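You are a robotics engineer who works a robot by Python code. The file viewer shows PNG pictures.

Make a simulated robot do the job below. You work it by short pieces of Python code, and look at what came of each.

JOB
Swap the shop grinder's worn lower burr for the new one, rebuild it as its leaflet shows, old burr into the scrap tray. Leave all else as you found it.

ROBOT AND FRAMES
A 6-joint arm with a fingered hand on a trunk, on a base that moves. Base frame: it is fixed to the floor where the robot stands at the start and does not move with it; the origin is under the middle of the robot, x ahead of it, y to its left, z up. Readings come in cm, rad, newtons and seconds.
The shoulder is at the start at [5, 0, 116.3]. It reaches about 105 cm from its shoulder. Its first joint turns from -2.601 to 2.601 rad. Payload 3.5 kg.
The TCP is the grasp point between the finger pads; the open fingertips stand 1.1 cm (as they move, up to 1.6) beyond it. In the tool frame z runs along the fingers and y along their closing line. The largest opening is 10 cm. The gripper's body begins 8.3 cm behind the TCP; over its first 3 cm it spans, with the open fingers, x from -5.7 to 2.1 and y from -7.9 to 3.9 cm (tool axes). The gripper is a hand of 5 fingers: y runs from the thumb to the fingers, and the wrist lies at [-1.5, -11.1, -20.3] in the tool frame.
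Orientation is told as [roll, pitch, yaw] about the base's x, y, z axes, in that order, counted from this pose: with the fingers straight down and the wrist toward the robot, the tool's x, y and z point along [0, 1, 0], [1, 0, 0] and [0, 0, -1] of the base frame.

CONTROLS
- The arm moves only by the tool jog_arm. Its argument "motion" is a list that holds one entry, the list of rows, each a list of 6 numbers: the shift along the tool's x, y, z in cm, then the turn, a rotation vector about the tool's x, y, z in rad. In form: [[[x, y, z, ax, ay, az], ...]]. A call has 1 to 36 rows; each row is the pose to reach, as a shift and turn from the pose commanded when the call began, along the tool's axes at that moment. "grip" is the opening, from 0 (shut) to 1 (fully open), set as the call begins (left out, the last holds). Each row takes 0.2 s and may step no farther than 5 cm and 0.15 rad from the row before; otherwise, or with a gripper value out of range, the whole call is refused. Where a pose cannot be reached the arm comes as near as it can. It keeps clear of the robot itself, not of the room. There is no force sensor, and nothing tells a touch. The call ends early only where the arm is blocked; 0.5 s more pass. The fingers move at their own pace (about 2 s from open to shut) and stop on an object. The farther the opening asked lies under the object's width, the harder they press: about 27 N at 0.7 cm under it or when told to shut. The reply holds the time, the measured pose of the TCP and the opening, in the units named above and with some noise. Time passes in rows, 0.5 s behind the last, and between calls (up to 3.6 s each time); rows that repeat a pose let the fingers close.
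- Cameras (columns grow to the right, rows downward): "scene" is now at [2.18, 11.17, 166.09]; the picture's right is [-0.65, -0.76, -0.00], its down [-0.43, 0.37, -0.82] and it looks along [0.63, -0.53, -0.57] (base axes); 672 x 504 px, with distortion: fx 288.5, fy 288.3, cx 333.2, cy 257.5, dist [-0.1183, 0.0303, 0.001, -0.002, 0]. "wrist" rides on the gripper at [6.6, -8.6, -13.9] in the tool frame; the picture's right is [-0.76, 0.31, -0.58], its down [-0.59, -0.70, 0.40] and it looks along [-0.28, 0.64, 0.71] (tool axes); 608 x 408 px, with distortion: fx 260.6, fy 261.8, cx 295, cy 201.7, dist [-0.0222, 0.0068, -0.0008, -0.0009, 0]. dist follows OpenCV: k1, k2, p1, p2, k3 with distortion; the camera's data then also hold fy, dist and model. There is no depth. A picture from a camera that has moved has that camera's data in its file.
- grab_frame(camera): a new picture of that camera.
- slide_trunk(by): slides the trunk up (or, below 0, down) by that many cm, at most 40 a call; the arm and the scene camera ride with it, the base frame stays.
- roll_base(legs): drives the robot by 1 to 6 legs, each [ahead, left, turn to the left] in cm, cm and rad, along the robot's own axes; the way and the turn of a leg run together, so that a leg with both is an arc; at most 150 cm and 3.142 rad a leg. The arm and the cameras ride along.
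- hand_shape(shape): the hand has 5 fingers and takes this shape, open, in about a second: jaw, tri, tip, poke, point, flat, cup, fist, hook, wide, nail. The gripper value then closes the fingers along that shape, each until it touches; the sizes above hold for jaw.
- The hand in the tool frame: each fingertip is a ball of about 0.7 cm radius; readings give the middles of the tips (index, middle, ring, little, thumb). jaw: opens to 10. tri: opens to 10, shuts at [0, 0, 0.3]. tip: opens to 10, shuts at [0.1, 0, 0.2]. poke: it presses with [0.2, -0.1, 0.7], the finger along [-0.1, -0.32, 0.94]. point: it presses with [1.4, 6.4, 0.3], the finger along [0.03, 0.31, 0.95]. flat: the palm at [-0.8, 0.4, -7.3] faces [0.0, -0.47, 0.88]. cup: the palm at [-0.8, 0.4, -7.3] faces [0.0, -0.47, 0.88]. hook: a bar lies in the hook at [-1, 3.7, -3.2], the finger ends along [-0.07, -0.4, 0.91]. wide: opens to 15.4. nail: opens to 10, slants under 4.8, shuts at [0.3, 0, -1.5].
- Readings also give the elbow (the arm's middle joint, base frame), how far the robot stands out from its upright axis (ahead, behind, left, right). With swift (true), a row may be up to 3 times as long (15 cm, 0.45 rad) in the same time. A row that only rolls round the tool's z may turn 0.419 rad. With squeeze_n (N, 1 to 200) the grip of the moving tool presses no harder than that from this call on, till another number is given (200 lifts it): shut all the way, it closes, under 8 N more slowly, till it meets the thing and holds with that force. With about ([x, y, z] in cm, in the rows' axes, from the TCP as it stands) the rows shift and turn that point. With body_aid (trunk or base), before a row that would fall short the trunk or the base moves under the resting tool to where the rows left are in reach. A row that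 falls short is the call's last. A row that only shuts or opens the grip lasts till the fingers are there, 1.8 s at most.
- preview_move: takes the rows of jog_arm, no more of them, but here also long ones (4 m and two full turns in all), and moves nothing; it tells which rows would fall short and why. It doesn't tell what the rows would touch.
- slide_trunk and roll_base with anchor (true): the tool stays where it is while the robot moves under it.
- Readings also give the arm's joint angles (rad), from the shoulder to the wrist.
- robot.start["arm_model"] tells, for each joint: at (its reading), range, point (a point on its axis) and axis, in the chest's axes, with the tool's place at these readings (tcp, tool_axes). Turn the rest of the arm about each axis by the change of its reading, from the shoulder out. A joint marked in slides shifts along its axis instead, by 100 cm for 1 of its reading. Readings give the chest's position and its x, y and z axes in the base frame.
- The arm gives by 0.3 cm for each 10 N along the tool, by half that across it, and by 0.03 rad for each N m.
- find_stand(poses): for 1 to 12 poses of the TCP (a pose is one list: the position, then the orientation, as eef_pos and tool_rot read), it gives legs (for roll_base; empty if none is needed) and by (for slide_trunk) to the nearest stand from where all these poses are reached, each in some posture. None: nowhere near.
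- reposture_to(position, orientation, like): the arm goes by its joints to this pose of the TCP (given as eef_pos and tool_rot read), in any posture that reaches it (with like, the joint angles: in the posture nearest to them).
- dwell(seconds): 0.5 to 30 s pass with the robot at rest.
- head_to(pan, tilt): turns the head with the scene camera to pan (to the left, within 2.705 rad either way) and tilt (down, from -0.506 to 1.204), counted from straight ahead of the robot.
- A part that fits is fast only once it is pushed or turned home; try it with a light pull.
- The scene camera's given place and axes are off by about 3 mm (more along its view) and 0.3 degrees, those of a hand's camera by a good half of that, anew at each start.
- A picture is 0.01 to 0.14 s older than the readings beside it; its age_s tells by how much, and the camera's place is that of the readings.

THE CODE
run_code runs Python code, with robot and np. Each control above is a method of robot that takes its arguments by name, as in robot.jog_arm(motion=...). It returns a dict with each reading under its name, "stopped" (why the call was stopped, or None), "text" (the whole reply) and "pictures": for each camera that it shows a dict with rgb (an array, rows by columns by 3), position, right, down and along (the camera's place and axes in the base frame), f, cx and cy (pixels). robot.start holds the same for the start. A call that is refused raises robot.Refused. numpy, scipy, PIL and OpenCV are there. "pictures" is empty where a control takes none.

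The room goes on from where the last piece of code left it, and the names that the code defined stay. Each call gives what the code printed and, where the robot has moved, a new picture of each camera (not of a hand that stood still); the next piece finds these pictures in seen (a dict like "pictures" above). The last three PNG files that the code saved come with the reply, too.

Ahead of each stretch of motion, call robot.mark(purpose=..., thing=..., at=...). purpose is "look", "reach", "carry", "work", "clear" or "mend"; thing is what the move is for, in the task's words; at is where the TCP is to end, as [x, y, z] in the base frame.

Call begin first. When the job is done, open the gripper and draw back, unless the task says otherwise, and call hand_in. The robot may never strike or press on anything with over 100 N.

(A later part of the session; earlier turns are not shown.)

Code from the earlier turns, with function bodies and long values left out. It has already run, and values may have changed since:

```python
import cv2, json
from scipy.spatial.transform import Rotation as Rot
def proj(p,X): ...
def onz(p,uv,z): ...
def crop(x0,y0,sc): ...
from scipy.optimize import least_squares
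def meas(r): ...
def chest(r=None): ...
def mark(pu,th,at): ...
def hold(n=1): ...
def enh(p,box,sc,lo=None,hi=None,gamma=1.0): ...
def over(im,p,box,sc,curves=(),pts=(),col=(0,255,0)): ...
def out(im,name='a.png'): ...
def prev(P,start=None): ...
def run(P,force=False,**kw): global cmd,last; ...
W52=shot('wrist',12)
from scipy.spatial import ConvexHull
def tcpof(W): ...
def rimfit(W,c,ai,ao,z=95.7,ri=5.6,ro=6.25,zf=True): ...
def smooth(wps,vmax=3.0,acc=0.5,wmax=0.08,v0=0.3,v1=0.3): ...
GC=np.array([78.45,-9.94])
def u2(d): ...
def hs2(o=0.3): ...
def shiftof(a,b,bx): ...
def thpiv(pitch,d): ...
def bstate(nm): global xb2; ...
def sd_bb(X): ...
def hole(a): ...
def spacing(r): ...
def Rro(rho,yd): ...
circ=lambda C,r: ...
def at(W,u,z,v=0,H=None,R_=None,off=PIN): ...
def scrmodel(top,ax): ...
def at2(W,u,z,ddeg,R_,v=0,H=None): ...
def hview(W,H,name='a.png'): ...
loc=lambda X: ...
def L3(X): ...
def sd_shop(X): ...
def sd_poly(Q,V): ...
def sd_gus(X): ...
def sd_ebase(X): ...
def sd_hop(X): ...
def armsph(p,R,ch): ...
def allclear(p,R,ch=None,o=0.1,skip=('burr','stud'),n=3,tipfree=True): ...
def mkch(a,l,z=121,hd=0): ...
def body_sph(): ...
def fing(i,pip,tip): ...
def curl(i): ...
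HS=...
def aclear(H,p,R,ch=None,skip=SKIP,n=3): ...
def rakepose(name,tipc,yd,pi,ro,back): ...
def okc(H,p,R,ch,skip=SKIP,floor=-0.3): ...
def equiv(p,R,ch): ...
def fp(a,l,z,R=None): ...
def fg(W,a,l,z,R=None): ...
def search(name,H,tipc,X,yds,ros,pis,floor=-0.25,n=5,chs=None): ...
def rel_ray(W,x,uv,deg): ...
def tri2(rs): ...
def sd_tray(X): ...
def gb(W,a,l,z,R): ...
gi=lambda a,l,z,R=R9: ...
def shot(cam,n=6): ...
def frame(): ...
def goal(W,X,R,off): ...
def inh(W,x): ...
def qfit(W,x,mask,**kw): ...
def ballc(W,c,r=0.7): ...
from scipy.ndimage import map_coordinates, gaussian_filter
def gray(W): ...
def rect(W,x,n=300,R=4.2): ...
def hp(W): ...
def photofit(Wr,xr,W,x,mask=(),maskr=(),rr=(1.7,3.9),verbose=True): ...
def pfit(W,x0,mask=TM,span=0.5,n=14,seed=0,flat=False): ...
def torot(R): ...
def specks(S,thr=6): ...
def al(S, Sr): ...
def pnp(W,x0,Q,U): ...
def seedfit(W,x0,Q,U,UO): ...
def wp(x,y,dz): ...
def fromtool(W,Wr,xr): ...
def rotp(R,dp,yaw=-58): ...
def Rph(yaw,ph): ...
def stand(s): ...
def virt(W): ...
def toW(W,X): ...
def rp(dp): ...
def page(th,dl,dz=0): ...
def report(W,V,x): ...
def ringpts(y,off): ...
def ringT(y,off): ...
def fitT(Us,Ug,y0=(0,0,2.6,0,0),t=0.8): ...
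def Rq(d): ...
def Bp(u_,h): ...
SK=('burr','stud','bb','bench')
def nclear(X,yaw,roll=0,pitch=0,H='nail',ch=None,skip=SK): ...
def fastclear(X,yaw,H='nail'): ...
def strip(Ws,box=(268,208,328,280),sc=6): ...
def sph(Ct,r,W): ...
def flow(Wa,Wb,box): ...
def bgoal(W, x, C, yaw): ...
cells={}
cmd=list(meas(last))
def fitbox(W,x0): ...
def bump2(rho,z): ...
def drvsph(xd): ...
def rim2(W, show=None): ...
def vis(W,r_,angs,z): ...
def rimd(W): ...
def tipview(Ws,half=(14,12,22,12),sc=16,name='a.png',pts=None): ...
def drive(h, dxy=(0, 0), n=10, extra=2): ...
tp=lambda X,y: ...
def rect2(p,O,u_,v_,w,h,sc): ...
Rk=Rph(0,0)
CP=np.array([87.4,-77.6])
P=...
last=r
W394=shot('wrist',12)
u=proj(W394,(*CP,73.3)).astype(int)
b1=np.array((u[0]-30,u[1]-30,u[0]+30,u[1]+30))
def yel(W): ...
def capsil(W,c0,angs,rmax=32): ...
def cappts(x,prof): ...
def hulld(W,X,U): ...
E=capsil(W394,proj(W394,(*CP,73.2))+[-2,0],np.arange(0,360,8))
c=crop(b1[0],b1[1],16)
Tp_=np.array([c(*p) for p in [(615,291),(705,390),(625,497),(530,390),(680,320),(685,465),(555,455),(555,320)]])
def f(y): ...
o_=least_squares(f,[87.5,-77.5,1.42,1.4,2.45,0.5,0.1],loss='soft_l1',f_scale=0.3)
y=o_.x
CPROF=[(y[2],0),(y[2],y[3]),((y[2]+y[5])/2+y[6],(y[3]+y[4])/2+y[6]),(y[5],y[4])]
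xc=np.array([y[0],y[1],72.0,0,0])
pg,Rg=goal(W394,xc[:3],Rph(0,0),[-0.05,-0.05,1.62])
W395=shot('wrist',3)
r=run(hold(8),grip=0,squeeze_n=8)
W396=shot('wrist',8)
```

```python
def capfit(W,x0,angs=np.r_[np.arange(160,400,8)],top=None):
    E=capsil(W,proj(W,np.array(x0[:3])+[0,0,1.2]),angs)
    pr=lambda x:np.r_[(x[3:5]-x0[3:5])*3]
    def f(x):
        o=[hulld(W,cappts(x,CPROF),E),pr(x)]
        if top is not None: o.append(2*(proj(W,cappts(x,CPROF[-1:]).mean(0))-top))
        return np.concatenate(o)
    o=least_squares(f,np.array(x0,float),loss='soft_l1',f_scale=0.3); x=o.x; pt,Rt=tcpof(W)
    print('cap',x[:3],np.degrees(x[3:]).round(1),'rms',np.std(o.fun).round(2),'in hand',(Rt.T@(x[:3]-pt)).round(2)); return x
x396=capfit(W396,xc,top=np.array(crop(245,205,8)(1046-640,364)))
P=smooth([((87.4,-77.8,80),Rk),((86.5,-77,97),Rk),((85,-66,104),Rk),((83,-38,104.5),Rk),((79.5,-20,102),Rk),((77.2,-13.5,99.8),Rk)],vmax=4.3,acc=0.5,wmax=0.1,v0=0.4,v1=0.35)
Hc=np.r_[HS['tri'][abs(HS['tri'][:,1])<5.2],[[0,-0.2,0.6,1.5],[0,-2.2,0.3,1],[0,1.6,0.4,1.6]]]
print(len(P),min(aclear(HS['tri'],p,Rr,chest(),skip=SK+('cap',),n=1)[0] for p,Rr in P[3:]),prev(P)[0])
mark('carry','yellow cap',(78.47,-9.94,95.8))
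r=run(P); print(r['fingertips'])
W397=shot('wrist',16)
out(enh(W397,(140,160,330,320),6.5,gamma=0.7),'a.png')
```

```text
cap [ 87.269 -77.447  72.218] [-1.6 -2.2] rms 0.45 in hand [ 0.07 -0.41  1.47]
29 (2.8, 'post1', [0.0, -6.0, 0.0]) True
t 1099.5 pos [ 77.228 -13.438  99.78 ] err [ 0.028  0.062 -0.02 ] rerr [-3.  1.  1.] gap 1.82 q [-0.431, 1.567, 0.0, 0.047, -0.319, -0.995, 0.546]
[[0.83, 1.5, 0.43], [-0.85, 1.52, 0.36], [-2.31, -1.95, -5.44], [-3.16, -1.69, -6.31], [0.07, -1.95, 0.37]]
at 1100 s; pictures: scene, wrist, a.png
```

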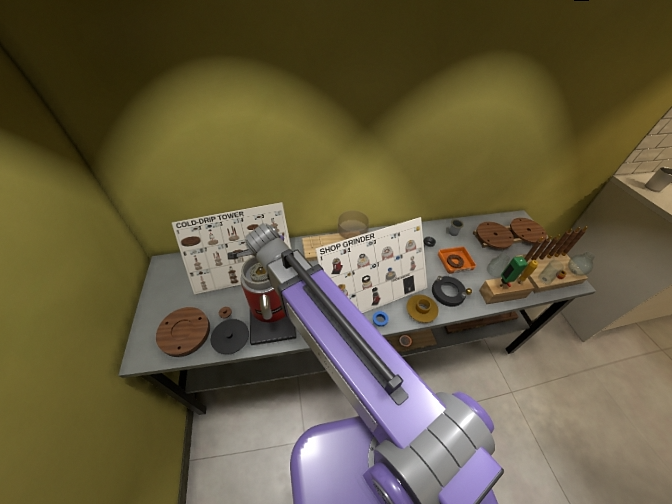

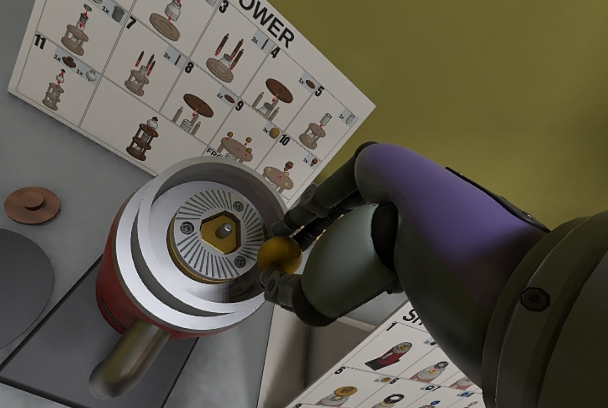

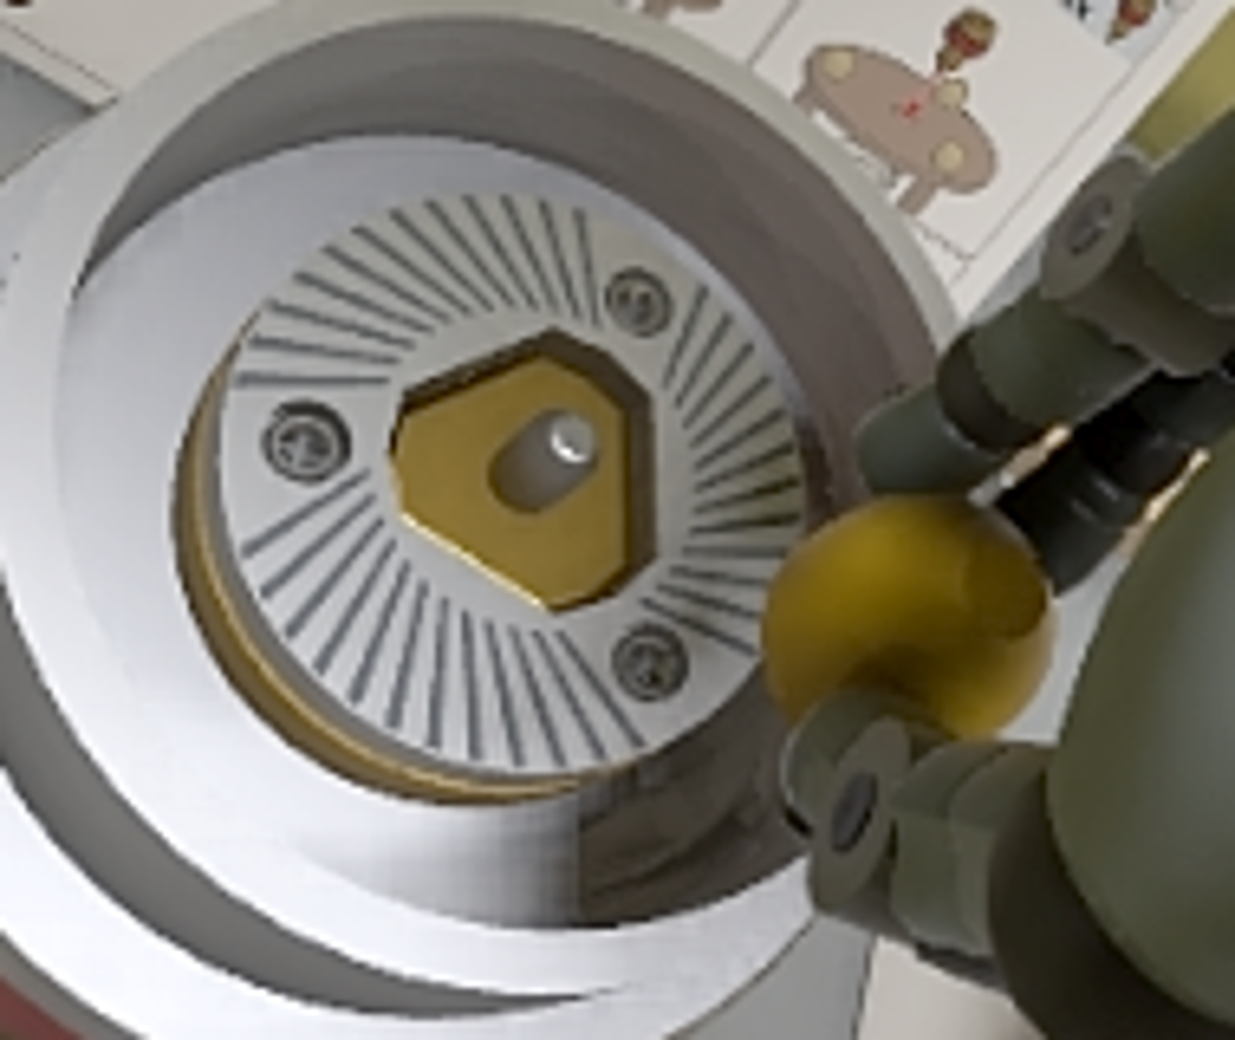

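```python
xr=rimfit(W397,GC,np.r_[np.arange(-60,230,15)],np.arange(-40,100,20),ri=5.61,ro=6.22)
MC=[np.array([[254,250],[270,232],[300,200],[420,200],[420,408],[254,408]],float)]
x397=pfit(W397,np.r_[xr[:3]-[0,0,1.25],0,0,0.014],mask=MC,span=0.05); print(x397[:3]-xr[:3])
xr52=rimfit(W52,GC,np.r_[np.arange(-20,100,10)],np.arange(-10,100,15),ri=5.61,ro=6.22)
rows_=[]
for W,C_,z in ((W397,x397[:3],x397[2]),(W52,xr52[:3],xr52[2]-1.25)):
    ims=[]
    for a in (0,120,240):
        Hh=np.r_[C_[:2]+2.81*u2(a+0.8)[:2],z]; v=Hh-W['position']; e1=np.r_[v[:2]/np.linalg.norm(v[:2]),0]; e2=np.cross([0,0,-1.],e1)
        print(a,'tan',(np.linalg.norm(v[:2])/-v[2]).round(2))
        im=rect2(W,Hh-0.9*e1-0.9*e2,e1,e2,1.8,1.8,220).astype(float); lo,hi=np.percentile(im,[0.5,99.5]); ims.append((np.clip((im-lo)/(hi-lo),0,1)**0.8*255).astype(np.uint8))
    rows_.append(np.hstack(ims))
out(np.vstack(rows_),'a.png')
```

```text
rim [78.524 -9.987 95.718] 0.46
 ri [5.75 5.47 5.61 5.6  5.6  5.6  5.62 5.61 5.62 5.61 5.61 5.6  5.59 5.62 5.61 5.61 5.61 5.6  5.61 5.62]
 ro [6.08 6.3  6.2  6.2  6.33 6.24 6.19]
pfit [78.47  -9.988 94.488] [-0.1 -0.4  0.8] n 1347 rms 0.26 inh (array([3.51, 1.28, 5.47]), array([-0.002, -0.008, -1.   ]))
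[-0.054 -0.001 -1.23 ]
rim [78.563 -9.947 95.522] 0.31
 ri [5.59 5.62 5.59 5.61 5.63 5.61 5.59 5.63 5.58 5.61 5.61 5.61]
 ro [6.23 6.19 6.16 6.36 6.26 6.21 6.21 6.23]
0 tan 0.69
120 tan 0.45
240 tan 0.53
0 tan 0.68
120 tan 0.47
240 tan 0.52
at 1100 s; pictures: a.png
```

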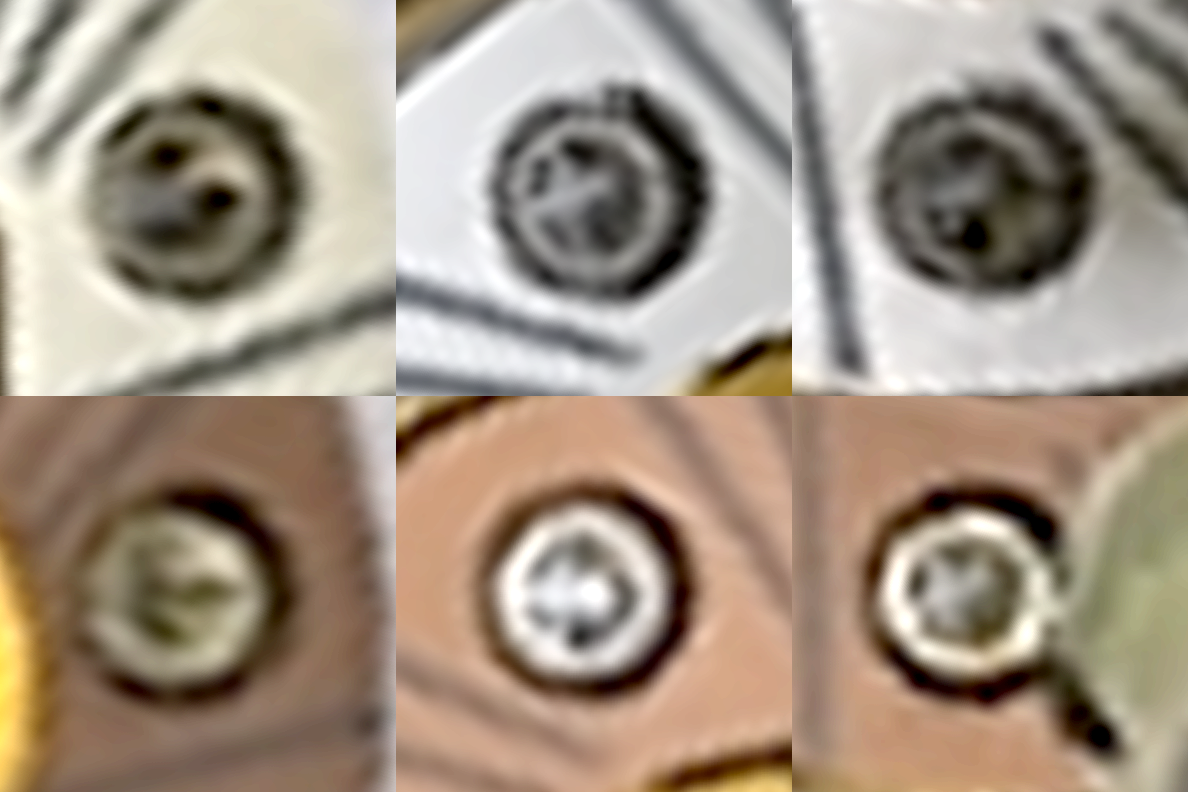

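```python
import inspect
print(cmd, meas(last))
```

```text
[array([ 77.2, -13.5,  99.8]), array([[ 0.,  1.,  0.],
       [ 1.,  0.,  0.],
       [ 0.,  0., -1.]])] (array([ 77.228, -13.438,  99.78 ]), array([[-0.001,  1.   , -0.001],
       [ 1.   ,  0.001, -0.003],
       [-0.003, -0.001, -1.   ]]))
at 1100 s; pictures: none, as the robot has not moved
```

```python
W=shot('wrist'); W400=W
out(enh(W,(0,0,608,408),2),'a.png')
S=shot('scene'); S400=S
out(enh(S,(0,0,672,504),1.8),'b.png')
print(last['fingertips'], last['finger_gap'], last['joint angles'])
pt,Rt=tcpof(W); print(pt,Rt)
print(x396)
ks=sorted(cells.keys()); print(ks[:3],ks[-3:])
```

```text
[[0.83, 1.5, 0.43], [-0.85, 1.52, 0.36], [-2.31, -1.95, -5.44], [-3.16, -1.69, -6.31], [0.07, -1.95, 0.37]] 1.82 [-0.431, 1.567, 0.0, 0.047, -0.319, -0.995, 0.546]
[ 77.202 -13.488  99.969] [[-0.     1.    -0.001]
 [ 1.     0.    -0.003]
 [-0.003 -0.001 -1.   ]]
[ 87.269 -77.447  72.218  -0.028  -0.038]
[0, 1, 2] [627, 628, 629]
at 1100 s; pictures: a.png, b.png
```

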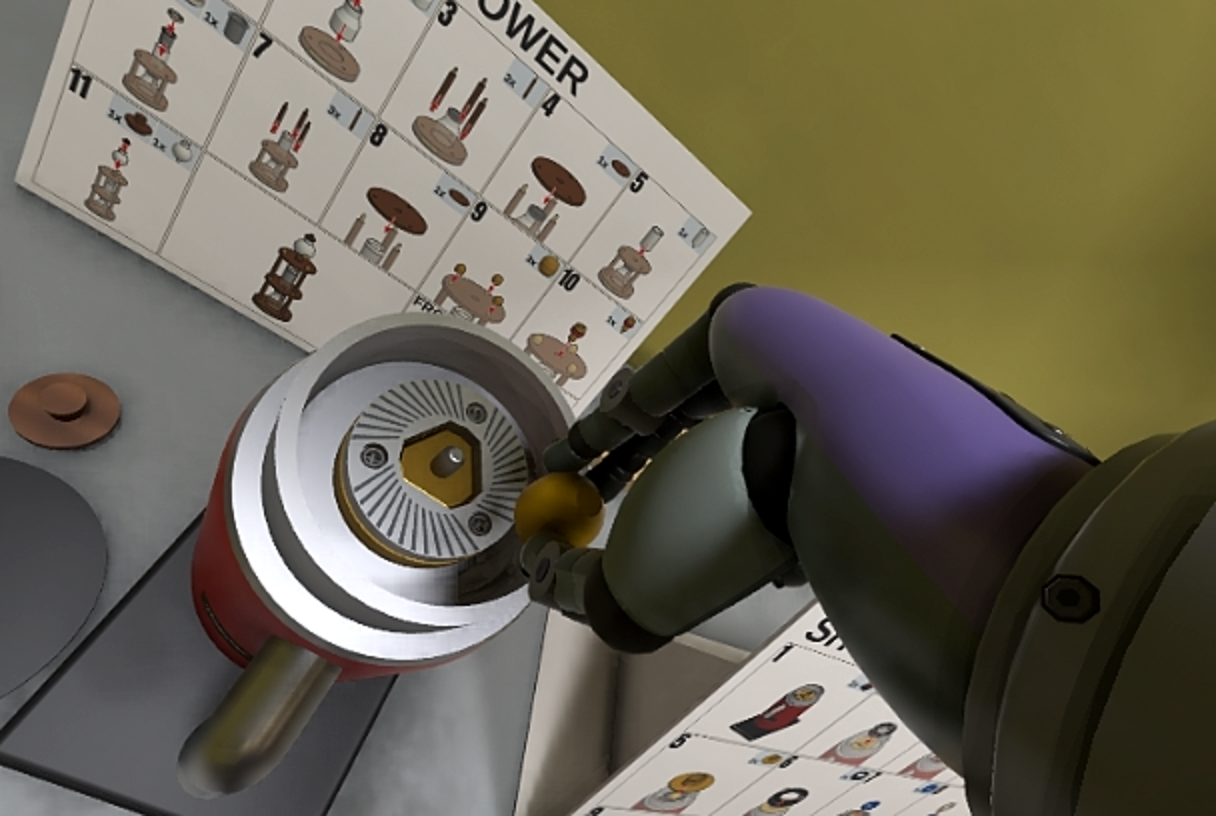

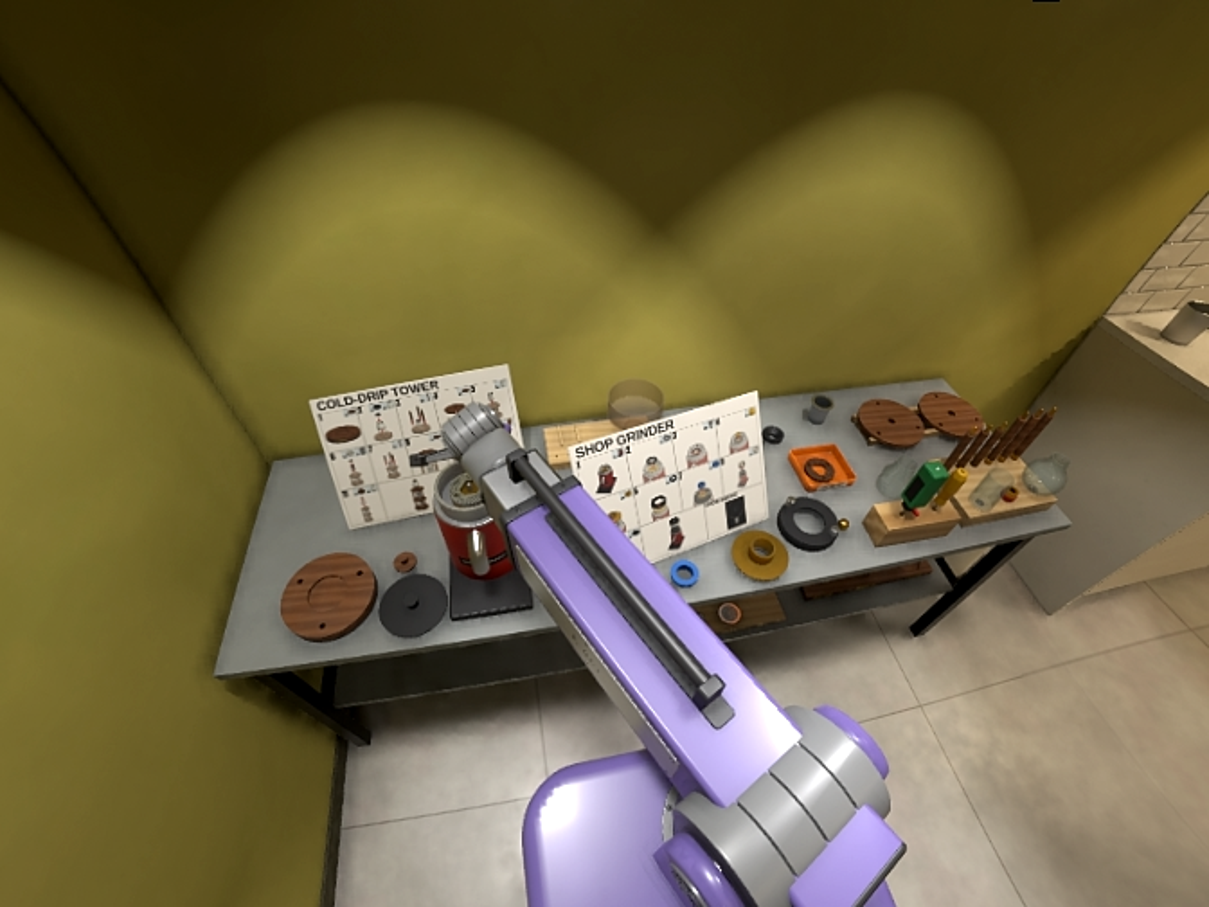

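```python
for k in range(622,628): print('#####',k); print(cells[k][:2500])
out(enh(W,(170,180,330,320),8),'a.png')
```

```text
##### 622
c=crop(160,150,5); print(onz(W363,c(570,532),95.4))
pg,Rg=bgoal(W363,x363,(xr[0]-0.01,xr[1],xr[2]-1.25+0.8),0.8)
r=run(smooth([(pg+[0,0,1.0],Rg),(pg,Rg)],vmax=0.5,acc=0.1,wmax=0.03,v0=0.2,v1=0.15)); print(r['finger_gap'])
W364=shot('wrist',8)
pt,Rt=tcpof(W364); xg=np.r_[pt+Rt@o,0,0,np.radians(0.8)]
x364=pfit(W364,xg,mask=MK,span=0.15)
xr=rimfit(W364,GC,np.r_[np.arange(20,170,12),-35,-45,-55],np.arange(20,170,15))
print(x364[:3]-xr[:3])
b1=np.array((180,140,370,370))
out(over(enh(W364,b1,5,gamma=0.6),W364,b1,5,[circ(xr[:3],5.6),circ(xr[:3],6.25)],pts=[xr[:3]-[0,0,0.27]]),'a.png')
##### 623
for W,x in ((W362,x362),(W363,x363),(W364,x364)):
    pt,Rt=tcpof(W); xx=pfit(W,x,mask=MK,span=0.1,seed=3); M=Rt.T@bM(xx); print('  in-hand yaw',np.degrees(np.arctan2(M[0,0],M[1,0])).round(2),'hand',Rot.from_matrix(Rt@R0.T).as_euler('xyz',degrees=True).round(2))
for b in FB:
    try: print(flow(W363,W364,b))
    except Exception as e: print('x')
xr2=rimfit(W364,xr,np.r_[np.arange(20,170,12),-35,-55],np.arange(35,170,15),z=xr[2])
c=crop(180,140,5)
for dz in (0.2,0.3,0.4): print(onz(W364,c(551,567),xr[2]-dz)-xr[:3])
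out(np.hstack([enh(W,(225,190,330,320),6,gamma=0.6) for W in (W363,W364)]),'a.png')
##### 624
pg,Rg=bgoal(W364,x364,(xr[0]-0.04,xr[1]+0.01,xr[2]-1.22),0.9); print(pg-cmd[0])
r=run([(pg+[0,0,z],Rg) for z in (0.75,0.62,0.47,0.32,0.17,0.05,0.0)]); print(r['finger_gap'],r['fingertips'])
W365=shot('wrist',8)
pt,Rt=tcpof(W365); xg=np.r_[pt+Rt@o,0,0,np.radians(0.8)]
x365=pfit(W365,xg,mask=MK,span=0.15)
xr=rimfit(W365,GC,np.r_[np.arange(20,170,12),-35,-55],np.arange(35,170,15))
print(x365[:3]-xr[:3])
out(enh(W365,(200,160,350,350),6,gamma=0.6),'a.png')
##### 625
pn=cmd[0]+[0.02,0.02,0.1]; RR=cmd[1].copy()
mark('clear','new burr',pn+[0,0,4])
r=run([(pn,RR)]*4,grip=0.79); print(r['finger_gap'],r['fingertips'])
W366=shot('wrist',8)
xg=x365.copy(); xg[2]-=0.2
x366=pfit(W366,xg,mask=MK,span=0.15)
xr=rimfit(W366,GC,np.r_[np.arange(20,170,12),-35,-55],np.arange(35,170,15))
print(x366[:3]-xr[:3])
out(enh(W366,(200,160,350,350),6,gamma=0.6),'a.png')
##### 626
for dy in (-4,-8,-12):
    xg=x366.copy(); xg[5]=np.radians(dy); xx=pfit(W366,xg,mask=MK,span=0.1,n=5); print(xx[:3]-xr[:3])
c=crop(200,160,6)
for W,x,uvs in ((W365,x365,[(547,316),(317,642)]),(W366,x366,[(558,347),(280,617)])):
    for uv in uvs:
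        d=onz(W,c(*uv),x[2])-x[:3]; print(np.linalg.norm(d[:2]).round(2),np.degrees(np.arctan2(d[1],d[0])).round(1))
##### 627
pp=cmd[0].copy(); RR=cmd[1].copy(); s=RR@np.array([0,-0.05,0])
r=run([(pp+s+[0,0,z],RR) for z in (0.3,0.7,1.2,1.8,2.5,3.2)]+smooth([(pp+[0,0,3.2],RR),(pp+[-1.5,-2,4.6],RR),((75.0,-15.0,99.3),Rph(-15,3))],vmax=1.5,v0=1.0)[-6:])
W367=shot('wrist',12)
xr=rimfit(W367,GC,np.arange(-40,240,20),np.arange(-20,100,20))
x367=pfit(W367,np.r_[xr[:3]-[0,0,1.25],0,0,0],mask=TM,span=0.1); print(x367[:3]-xr[:3])
u=proj(W367,x367[:3]).astype(int)
out(enh(W367,(u[0]-60,u[1]-58,u[0]+60,u[1]+62),9,gamma=0.7),'a.png'); print(u)
at 1100 s; pictures: a.png
```

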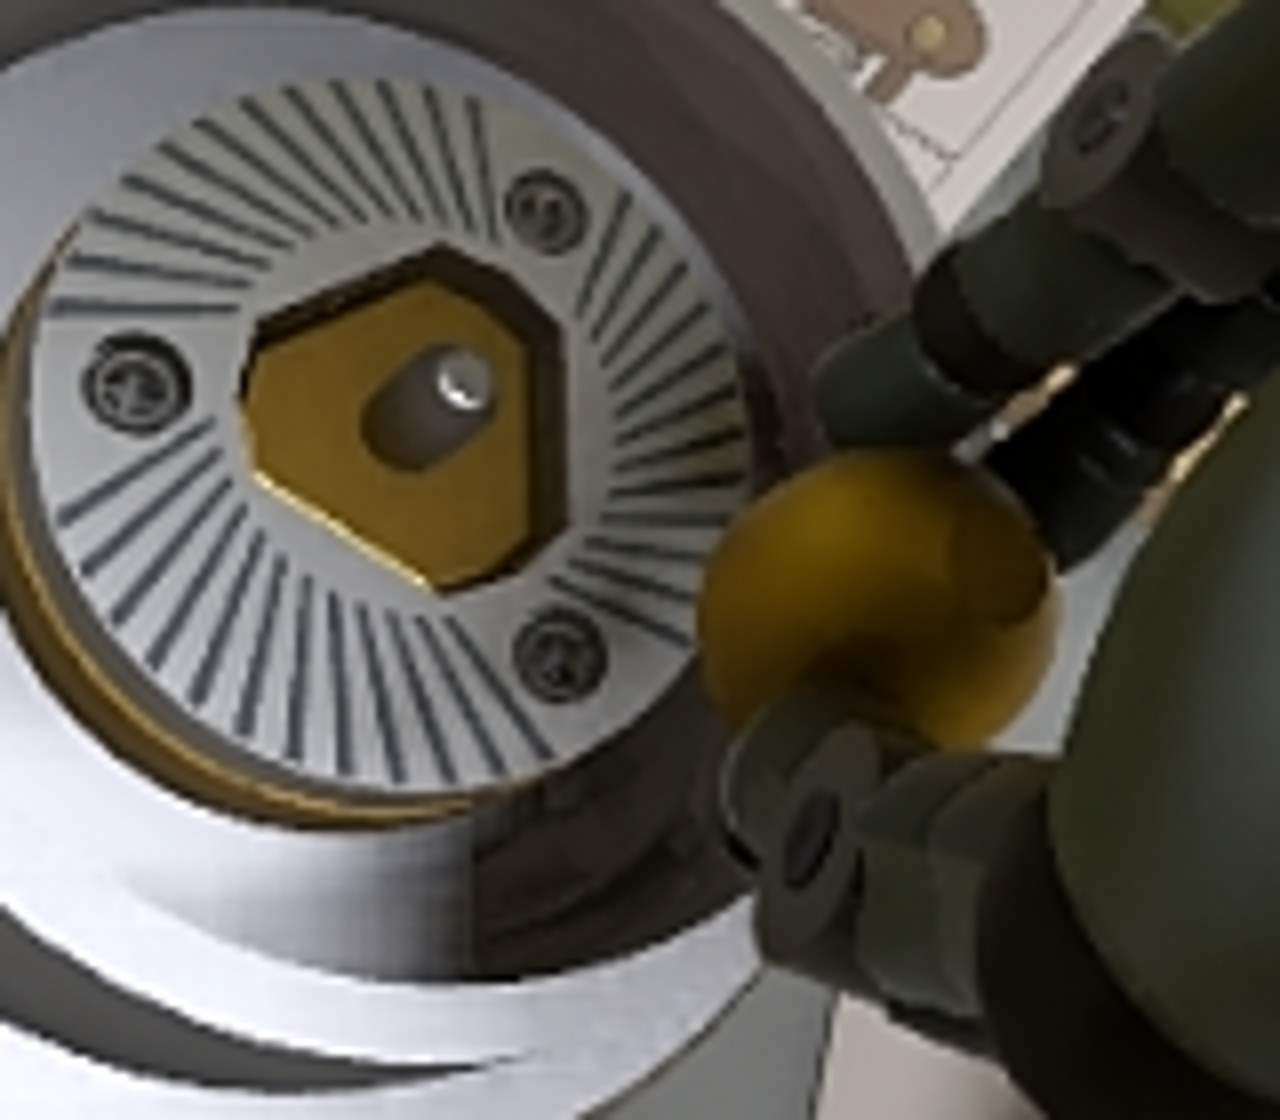

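```python
c=crop(170,180,8)
xr=rimfit(W,GC,np.r_[np.arange(-20,230,15)],np.arange(0,130,15),ri=5.61,ro=6.22)
for dz in (0.2,0.27,0.35): print('stud top',onz(W,c(457,384),xr[2]-dz), 'base',onz(W,c(413,418),xr[2]-1.72))
pt,Rt=tcpof(W)
x0=np.r_[pt+Rt@np.array([0.05,-0.35,1.55]),0,0]
xc=capfit(W,x0,top=c(992,566))
b=np.array((170,180,330,320))
out(over(enh(W,b,8),W,b,8,[cappts(xc,CPROF)],pts=[xr[:3]-[0,0,0.27],xr[:3]-[0,0,1.72]]),'a.png')
```

```text
rim [78.524 -9.987 95.728] 0.33
 ri [5.58 5.61 5.6  5.6  5.59 5.61 5.59 5.61 5.6  5.61 5.6  5.62 5.59 5.62 5.61 5.61 5.6 ]
 ro [6.18 6.22 6.29 6.29 6.23 6.21 6.3  6.21 6.22]
stud top [78.364 -9.921 95.528] base [78.589 -9.968 94.008]
stud top [78.402 -9.932 95.458] base [78.589 -9.968 94.008]
stud top [78.446 -9.945 95.378] base [78.589 -9.968 94.008]
cap [ 76.781 -13.371  98.555] [-3.5 -4.7] rms 2.48 in hand [ 0.12 -0.42  1.41]
at 1100 s; pictures: a.png
```

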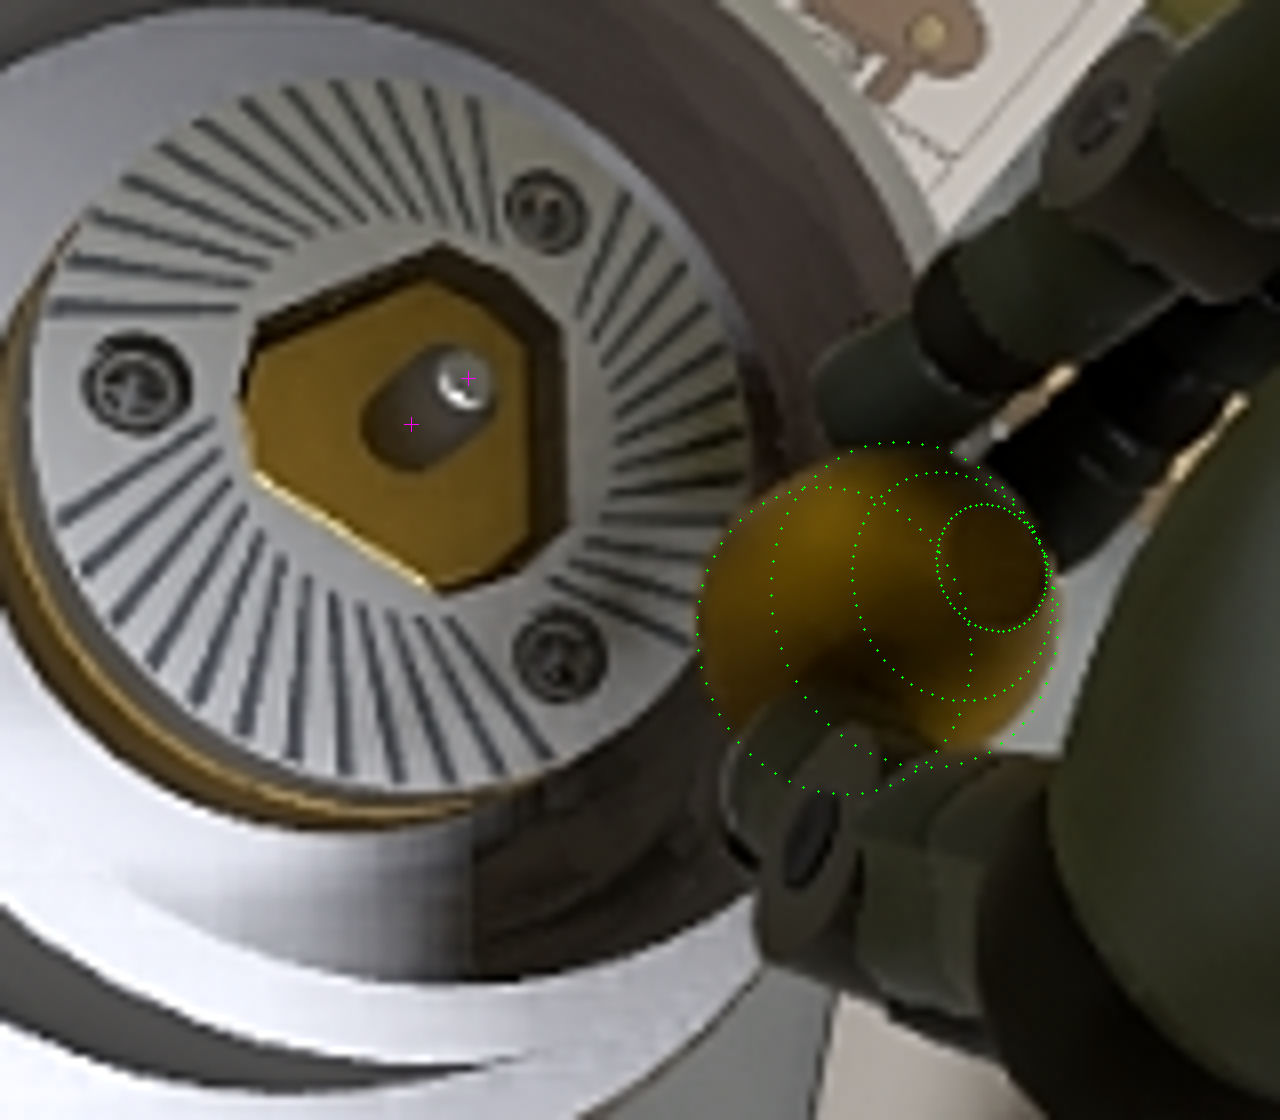

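```python
print(CPROF)
c0=proj(W,xc[:3]+[0,0,1.2]); 
angs=np.r_[np.arange(150,285,7),np.arange(5,55,7)]
E=capsil(W,c0,angs)
im=enh(W,(245,225,315,295),14,gamma=0.7)
for e in E:
    q=(e+.5-[245,225])*14; cv2.circle(im,(int(q[0]),int(q[1])),2,(255,0,0),-1)
xc=capfit(W,x0,angs=angs,top=c(992,566))
out(over(im,W,np.array((245,225,315,295)),14,[cappts(xc,CPROF)]),'a.png')
```

```text
[(np.float64(1.3173300561580503), 0), (np.float64(1.3173300561580503), np.float64(1.4686837403567445)), (np.float64(0.9025203887631847), np.float64(2.055116201923907)), (np.float64(0.4877107213683192), np.float64(2.641548663491069))]
cap [ 76.94  -13.479  98.211] [-2.2 -3.4] rms 1.25 in hand [ 0.01 -0.26  1.76]
at 1100 s; pictures: a.png
```

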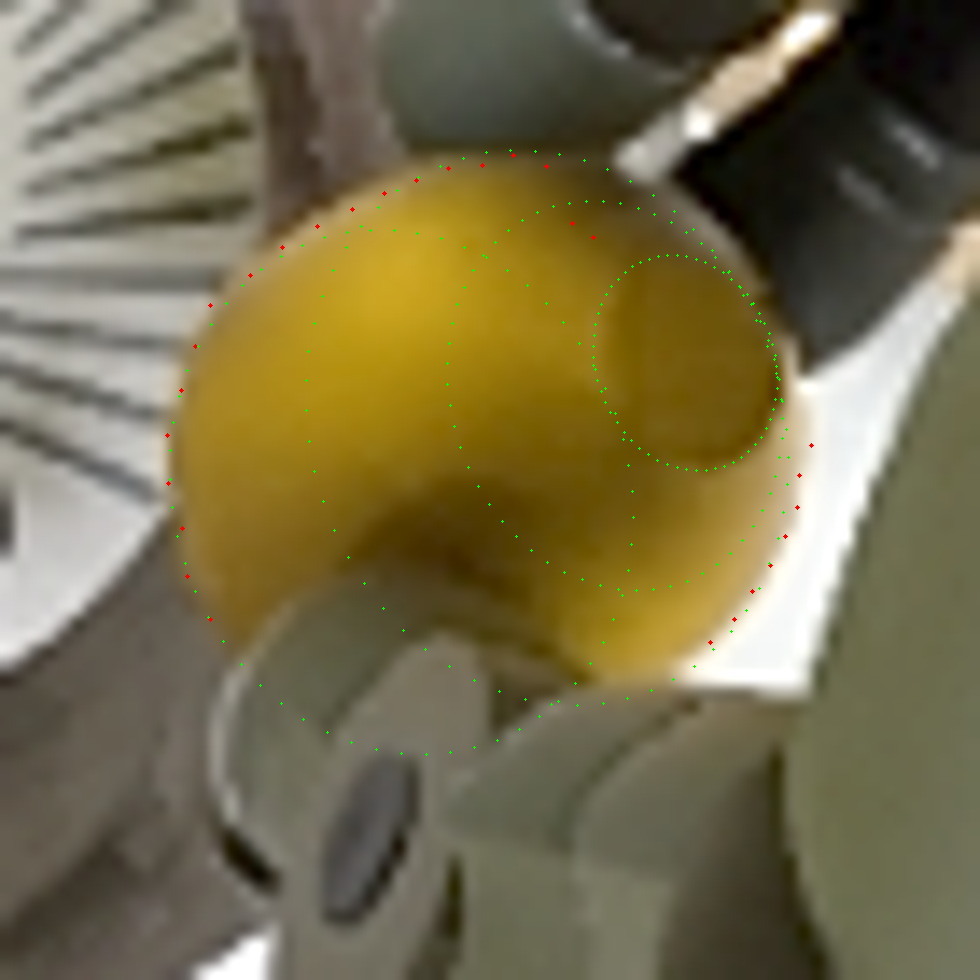

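```python
COFF=np.array([0.05,-0.33,1.57]); RR=Rph(0,0)
pg,Rg=goal(W,(78.49,-9.96,xr[2]-0.27+0.35),RR,COFF); print(pg)
mark('carry','yellow cap',pg-[0,0,1.6])
r=run(smooth([(pg+[-0.3,-0.7,1.6],Rg),(pg+[0,0,0.6],Rg),(pg,Rg)],vmax=1.2,acc=0.25,v0=0.3,v1=0.15))
W=shot('wrist',8); W401=W
xr=rimfit(W,GC,np.r_[np.arange(20,170,12),-35,-45,-55],np.arange(20,170,15),ri=5.61,ro=6.22)
pt,Rt=tcpof(W); print(pt+Rt@COFF-xr[:3])
b=np.array((200,180,350,330))
out(over(enh(W,b,7,gamma=0.7),W,b,7,[circ(xr[:3],5.61),circ(xr[:3]-[0,0,1.72],1.32)],pts=[xr[:3]-[0,0,0.27],xr[:3]-[0,0,1.72]]),'a.png')
```

```text
[ 78.818 -10.022  97.208]
t 1101.5 pos [ 78.77  -10.019  97.34 ] err [-0.048  0.003  0.132] rerr [1. 2. 1.] gap 1.82 q [-0.473, 1.524, 0.0, 0.077, -0.349, -0.963, 0.611]
rim [78.586 -9.976 95.681] 0.37
 ri [5.63 5.6  5.61 5.6  5.6  5.61 5.63 5.6  5.6  5.6  5.61 5.62 5.62 5.51 5.55 5.64]
 ro [6.23 6.3  6.23 6.22 6.3  6.2  6.2  6.22 6.22 6.22]
[-0.086  0.039  0.226]
at 1102 s; pictures: scene, wrist, a.png
```

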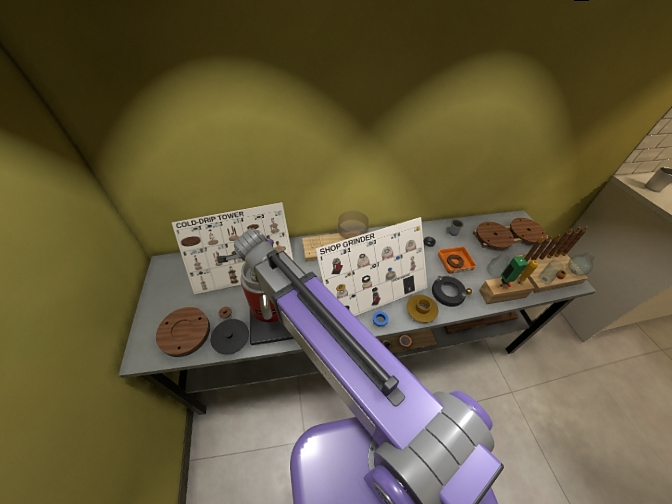

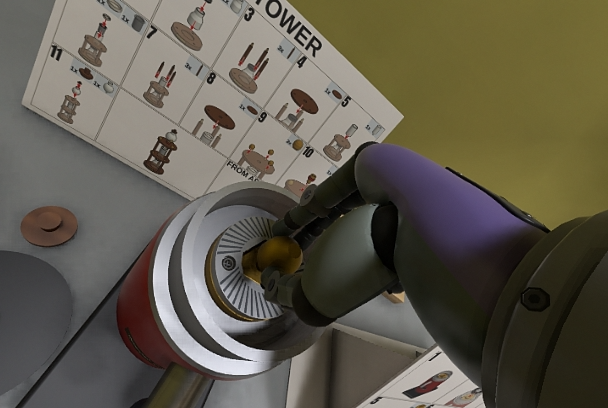

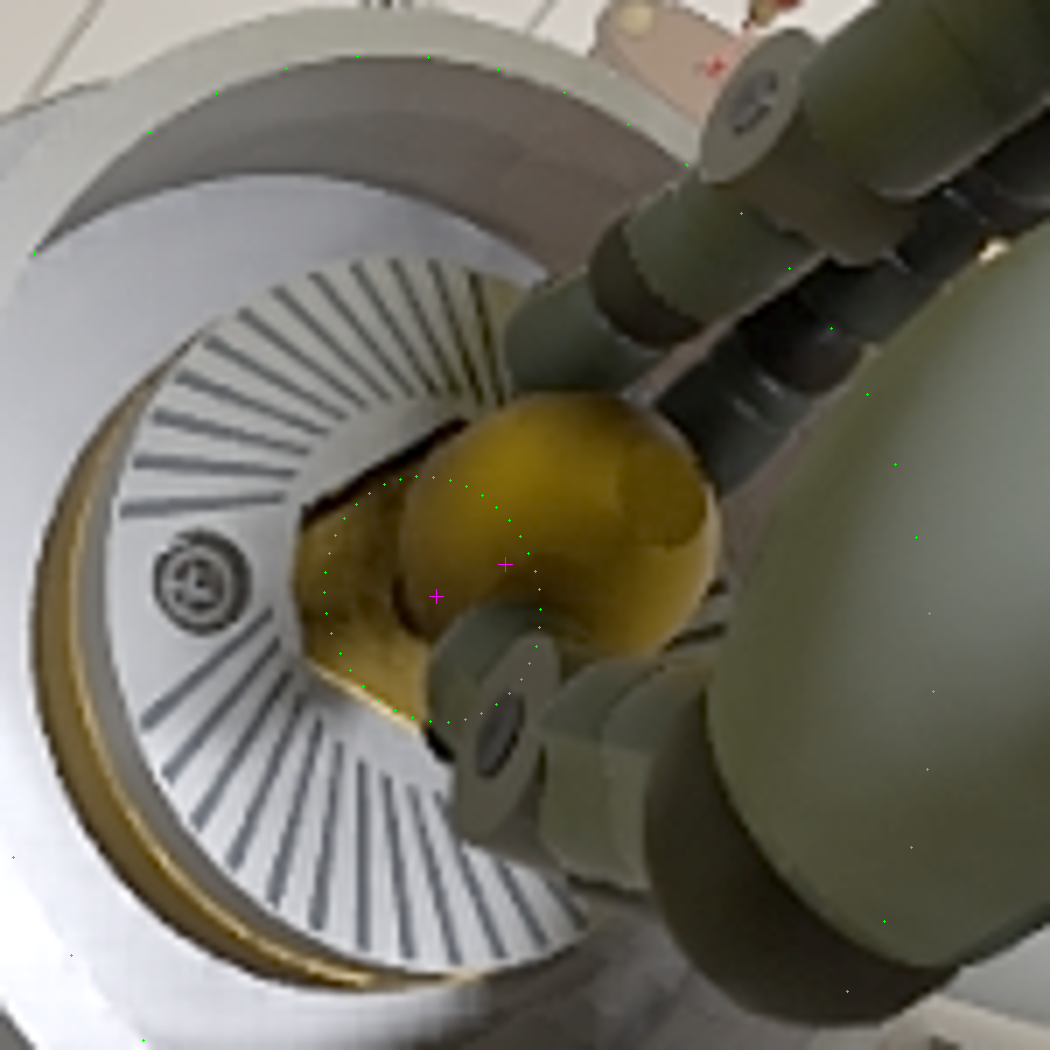

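```python
pp=cmd[0]+[0.04,0,0]; RR=cmd[1].copy()
r=run([(pp-[0,0,z],RR) for z in (0.15,0.35,0.55,0.75,0.95,1.1)]); print(r['fingertips'])
W=shot('wrist',8); W402=W
xr=rimfit(W,GC,np.r_[np.arange(20,170,12),-35,-45,-55],np.arange(20,170,15),ri=5.61,ro=6.22)
pt,Rt=tcpof(W); print(pt+Rt@COFF-xr[:3])
b=np.array((220,190,340,320))
out(np.hstack([enh(W401,b,6,gamma=0.7),over(enh(W,b,6,gamma=0.7),W,b,6,[circ(xr[:3]-[0,0,1.72],1.32)])]),'a.png')
```

```text
t 1102.9 pos [78.773 -9.924 96.24 ] err [-0.085  0.098  0.132] rerr [2. 4. 1.] gap 1.87 q [-0.471, 1.504, 0.0, 0.079, -0.351, -0.948, 0.616]
[[0.9, 1.39, 0.44], [-0.85, 1.52, 0.36], [-2.21, -1.89, -5.44], [-3.16, -1.69, -6.31], [0.07, -1.95, 0.37]]
rim [78.494 -9.891 95.691] 0.4
 ri [5.58 5.57 5.62 5.61 5.62 5.62 5.63 5.62 5.61 5.61 5.61 5.6  5.64 5.72 5.69 5.54]
 ro [6.21 6.2  6.32 6.21 6.2  6.22 6.22 6.21 6.21 6.2 ]
[-0.02   0.053 -0.845]
at 1103 s; pictures: scene, wrist, a.png
```

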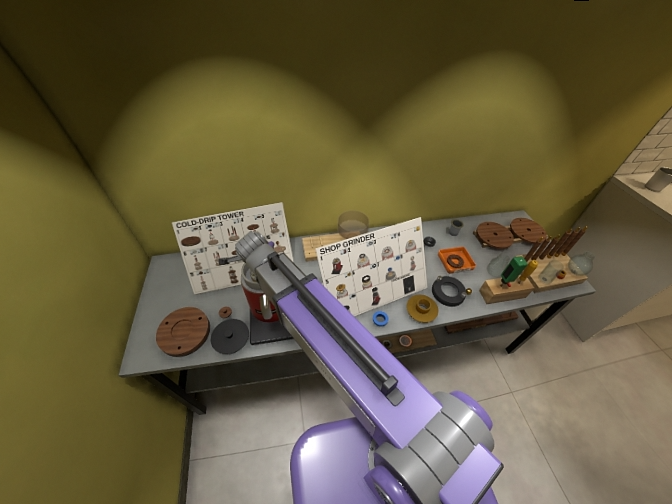

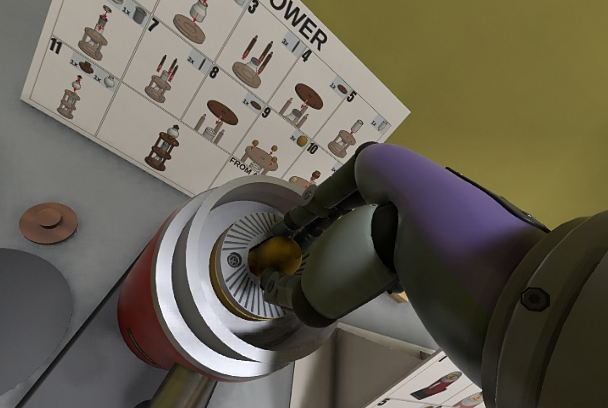

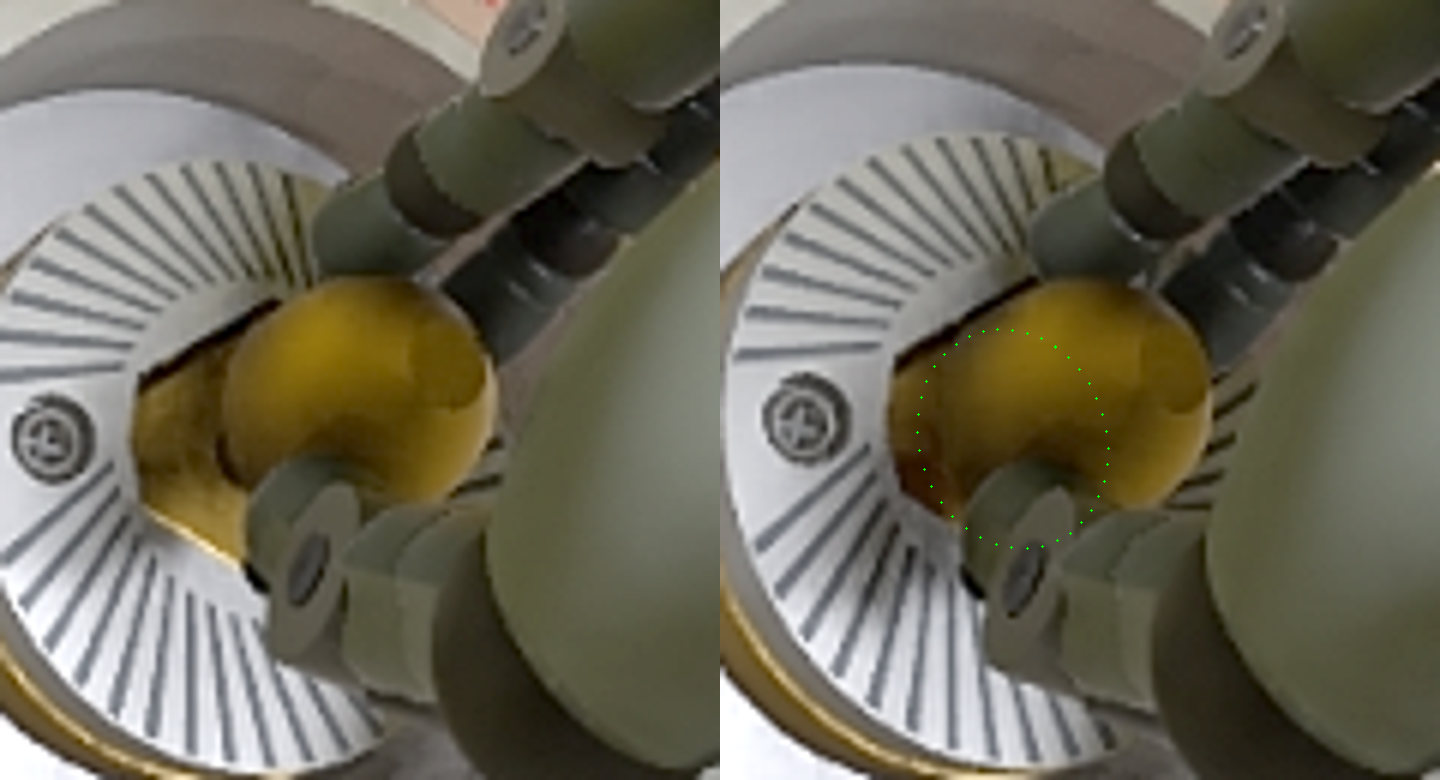

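```python
mark('work','yellow cap',pp-[0,0,1.7])
r=run([(pp-[0,0,z],RR) for z in (1.25,1.4,1.55,1.7)]); print(r['fingertips'])
W=shot('wrist',8); W403=W
xr=rimfit(W,GC,np.r_[np.arange(20,170,12),-35,-45,-55],np.arange(20,170,15),ri=5.61,ro=6.22)
pt,Rt=tcpof(W); print(pt+Rt@COFF-xr[:3])
out(np.hstack([enh(W402,b,6,gamma=0.7),over(enh(W,b,6,gamma=0.7),W,b,6,[cappts(np.r_[xr[:3]-[0,0,1.72],0,0],[CPROF[0],CPROF[-1]])])]),'a.png')
```

```text
t 1103.9 pos [78.807 -9.967 95.78 ] err [-0.052  0.055  0.272] rerr [2. 2. 1.] gap 1.84 q [-0.473, 1.494, 0.0, 0.079, -0.354, -0.937, 0.621]
[[0.98, 1.38, 0.37], [-0.93, 1.37, 0.44], [-2.21, -1.89, -5.44], [-3.16, -1.69, -6.31], [0.02, -2.15, 0.35]]
rim [ 78.458 -10.104  95.565] 0.5
 ri [5.64 5.64 5.62 5.61 5.61 5.6  5.6  5.6  5.59 5.59 5.61 5.62 5.63 5.57 5.49 5.6 ]
 ro [6.22 6.21 6.35 6.21 6.3  6.19 6.21 6.22 6.22 6.23]
[-0.076  0.076 -1.292]
at 1104 s; pictures: scene, wrist, a.png
```

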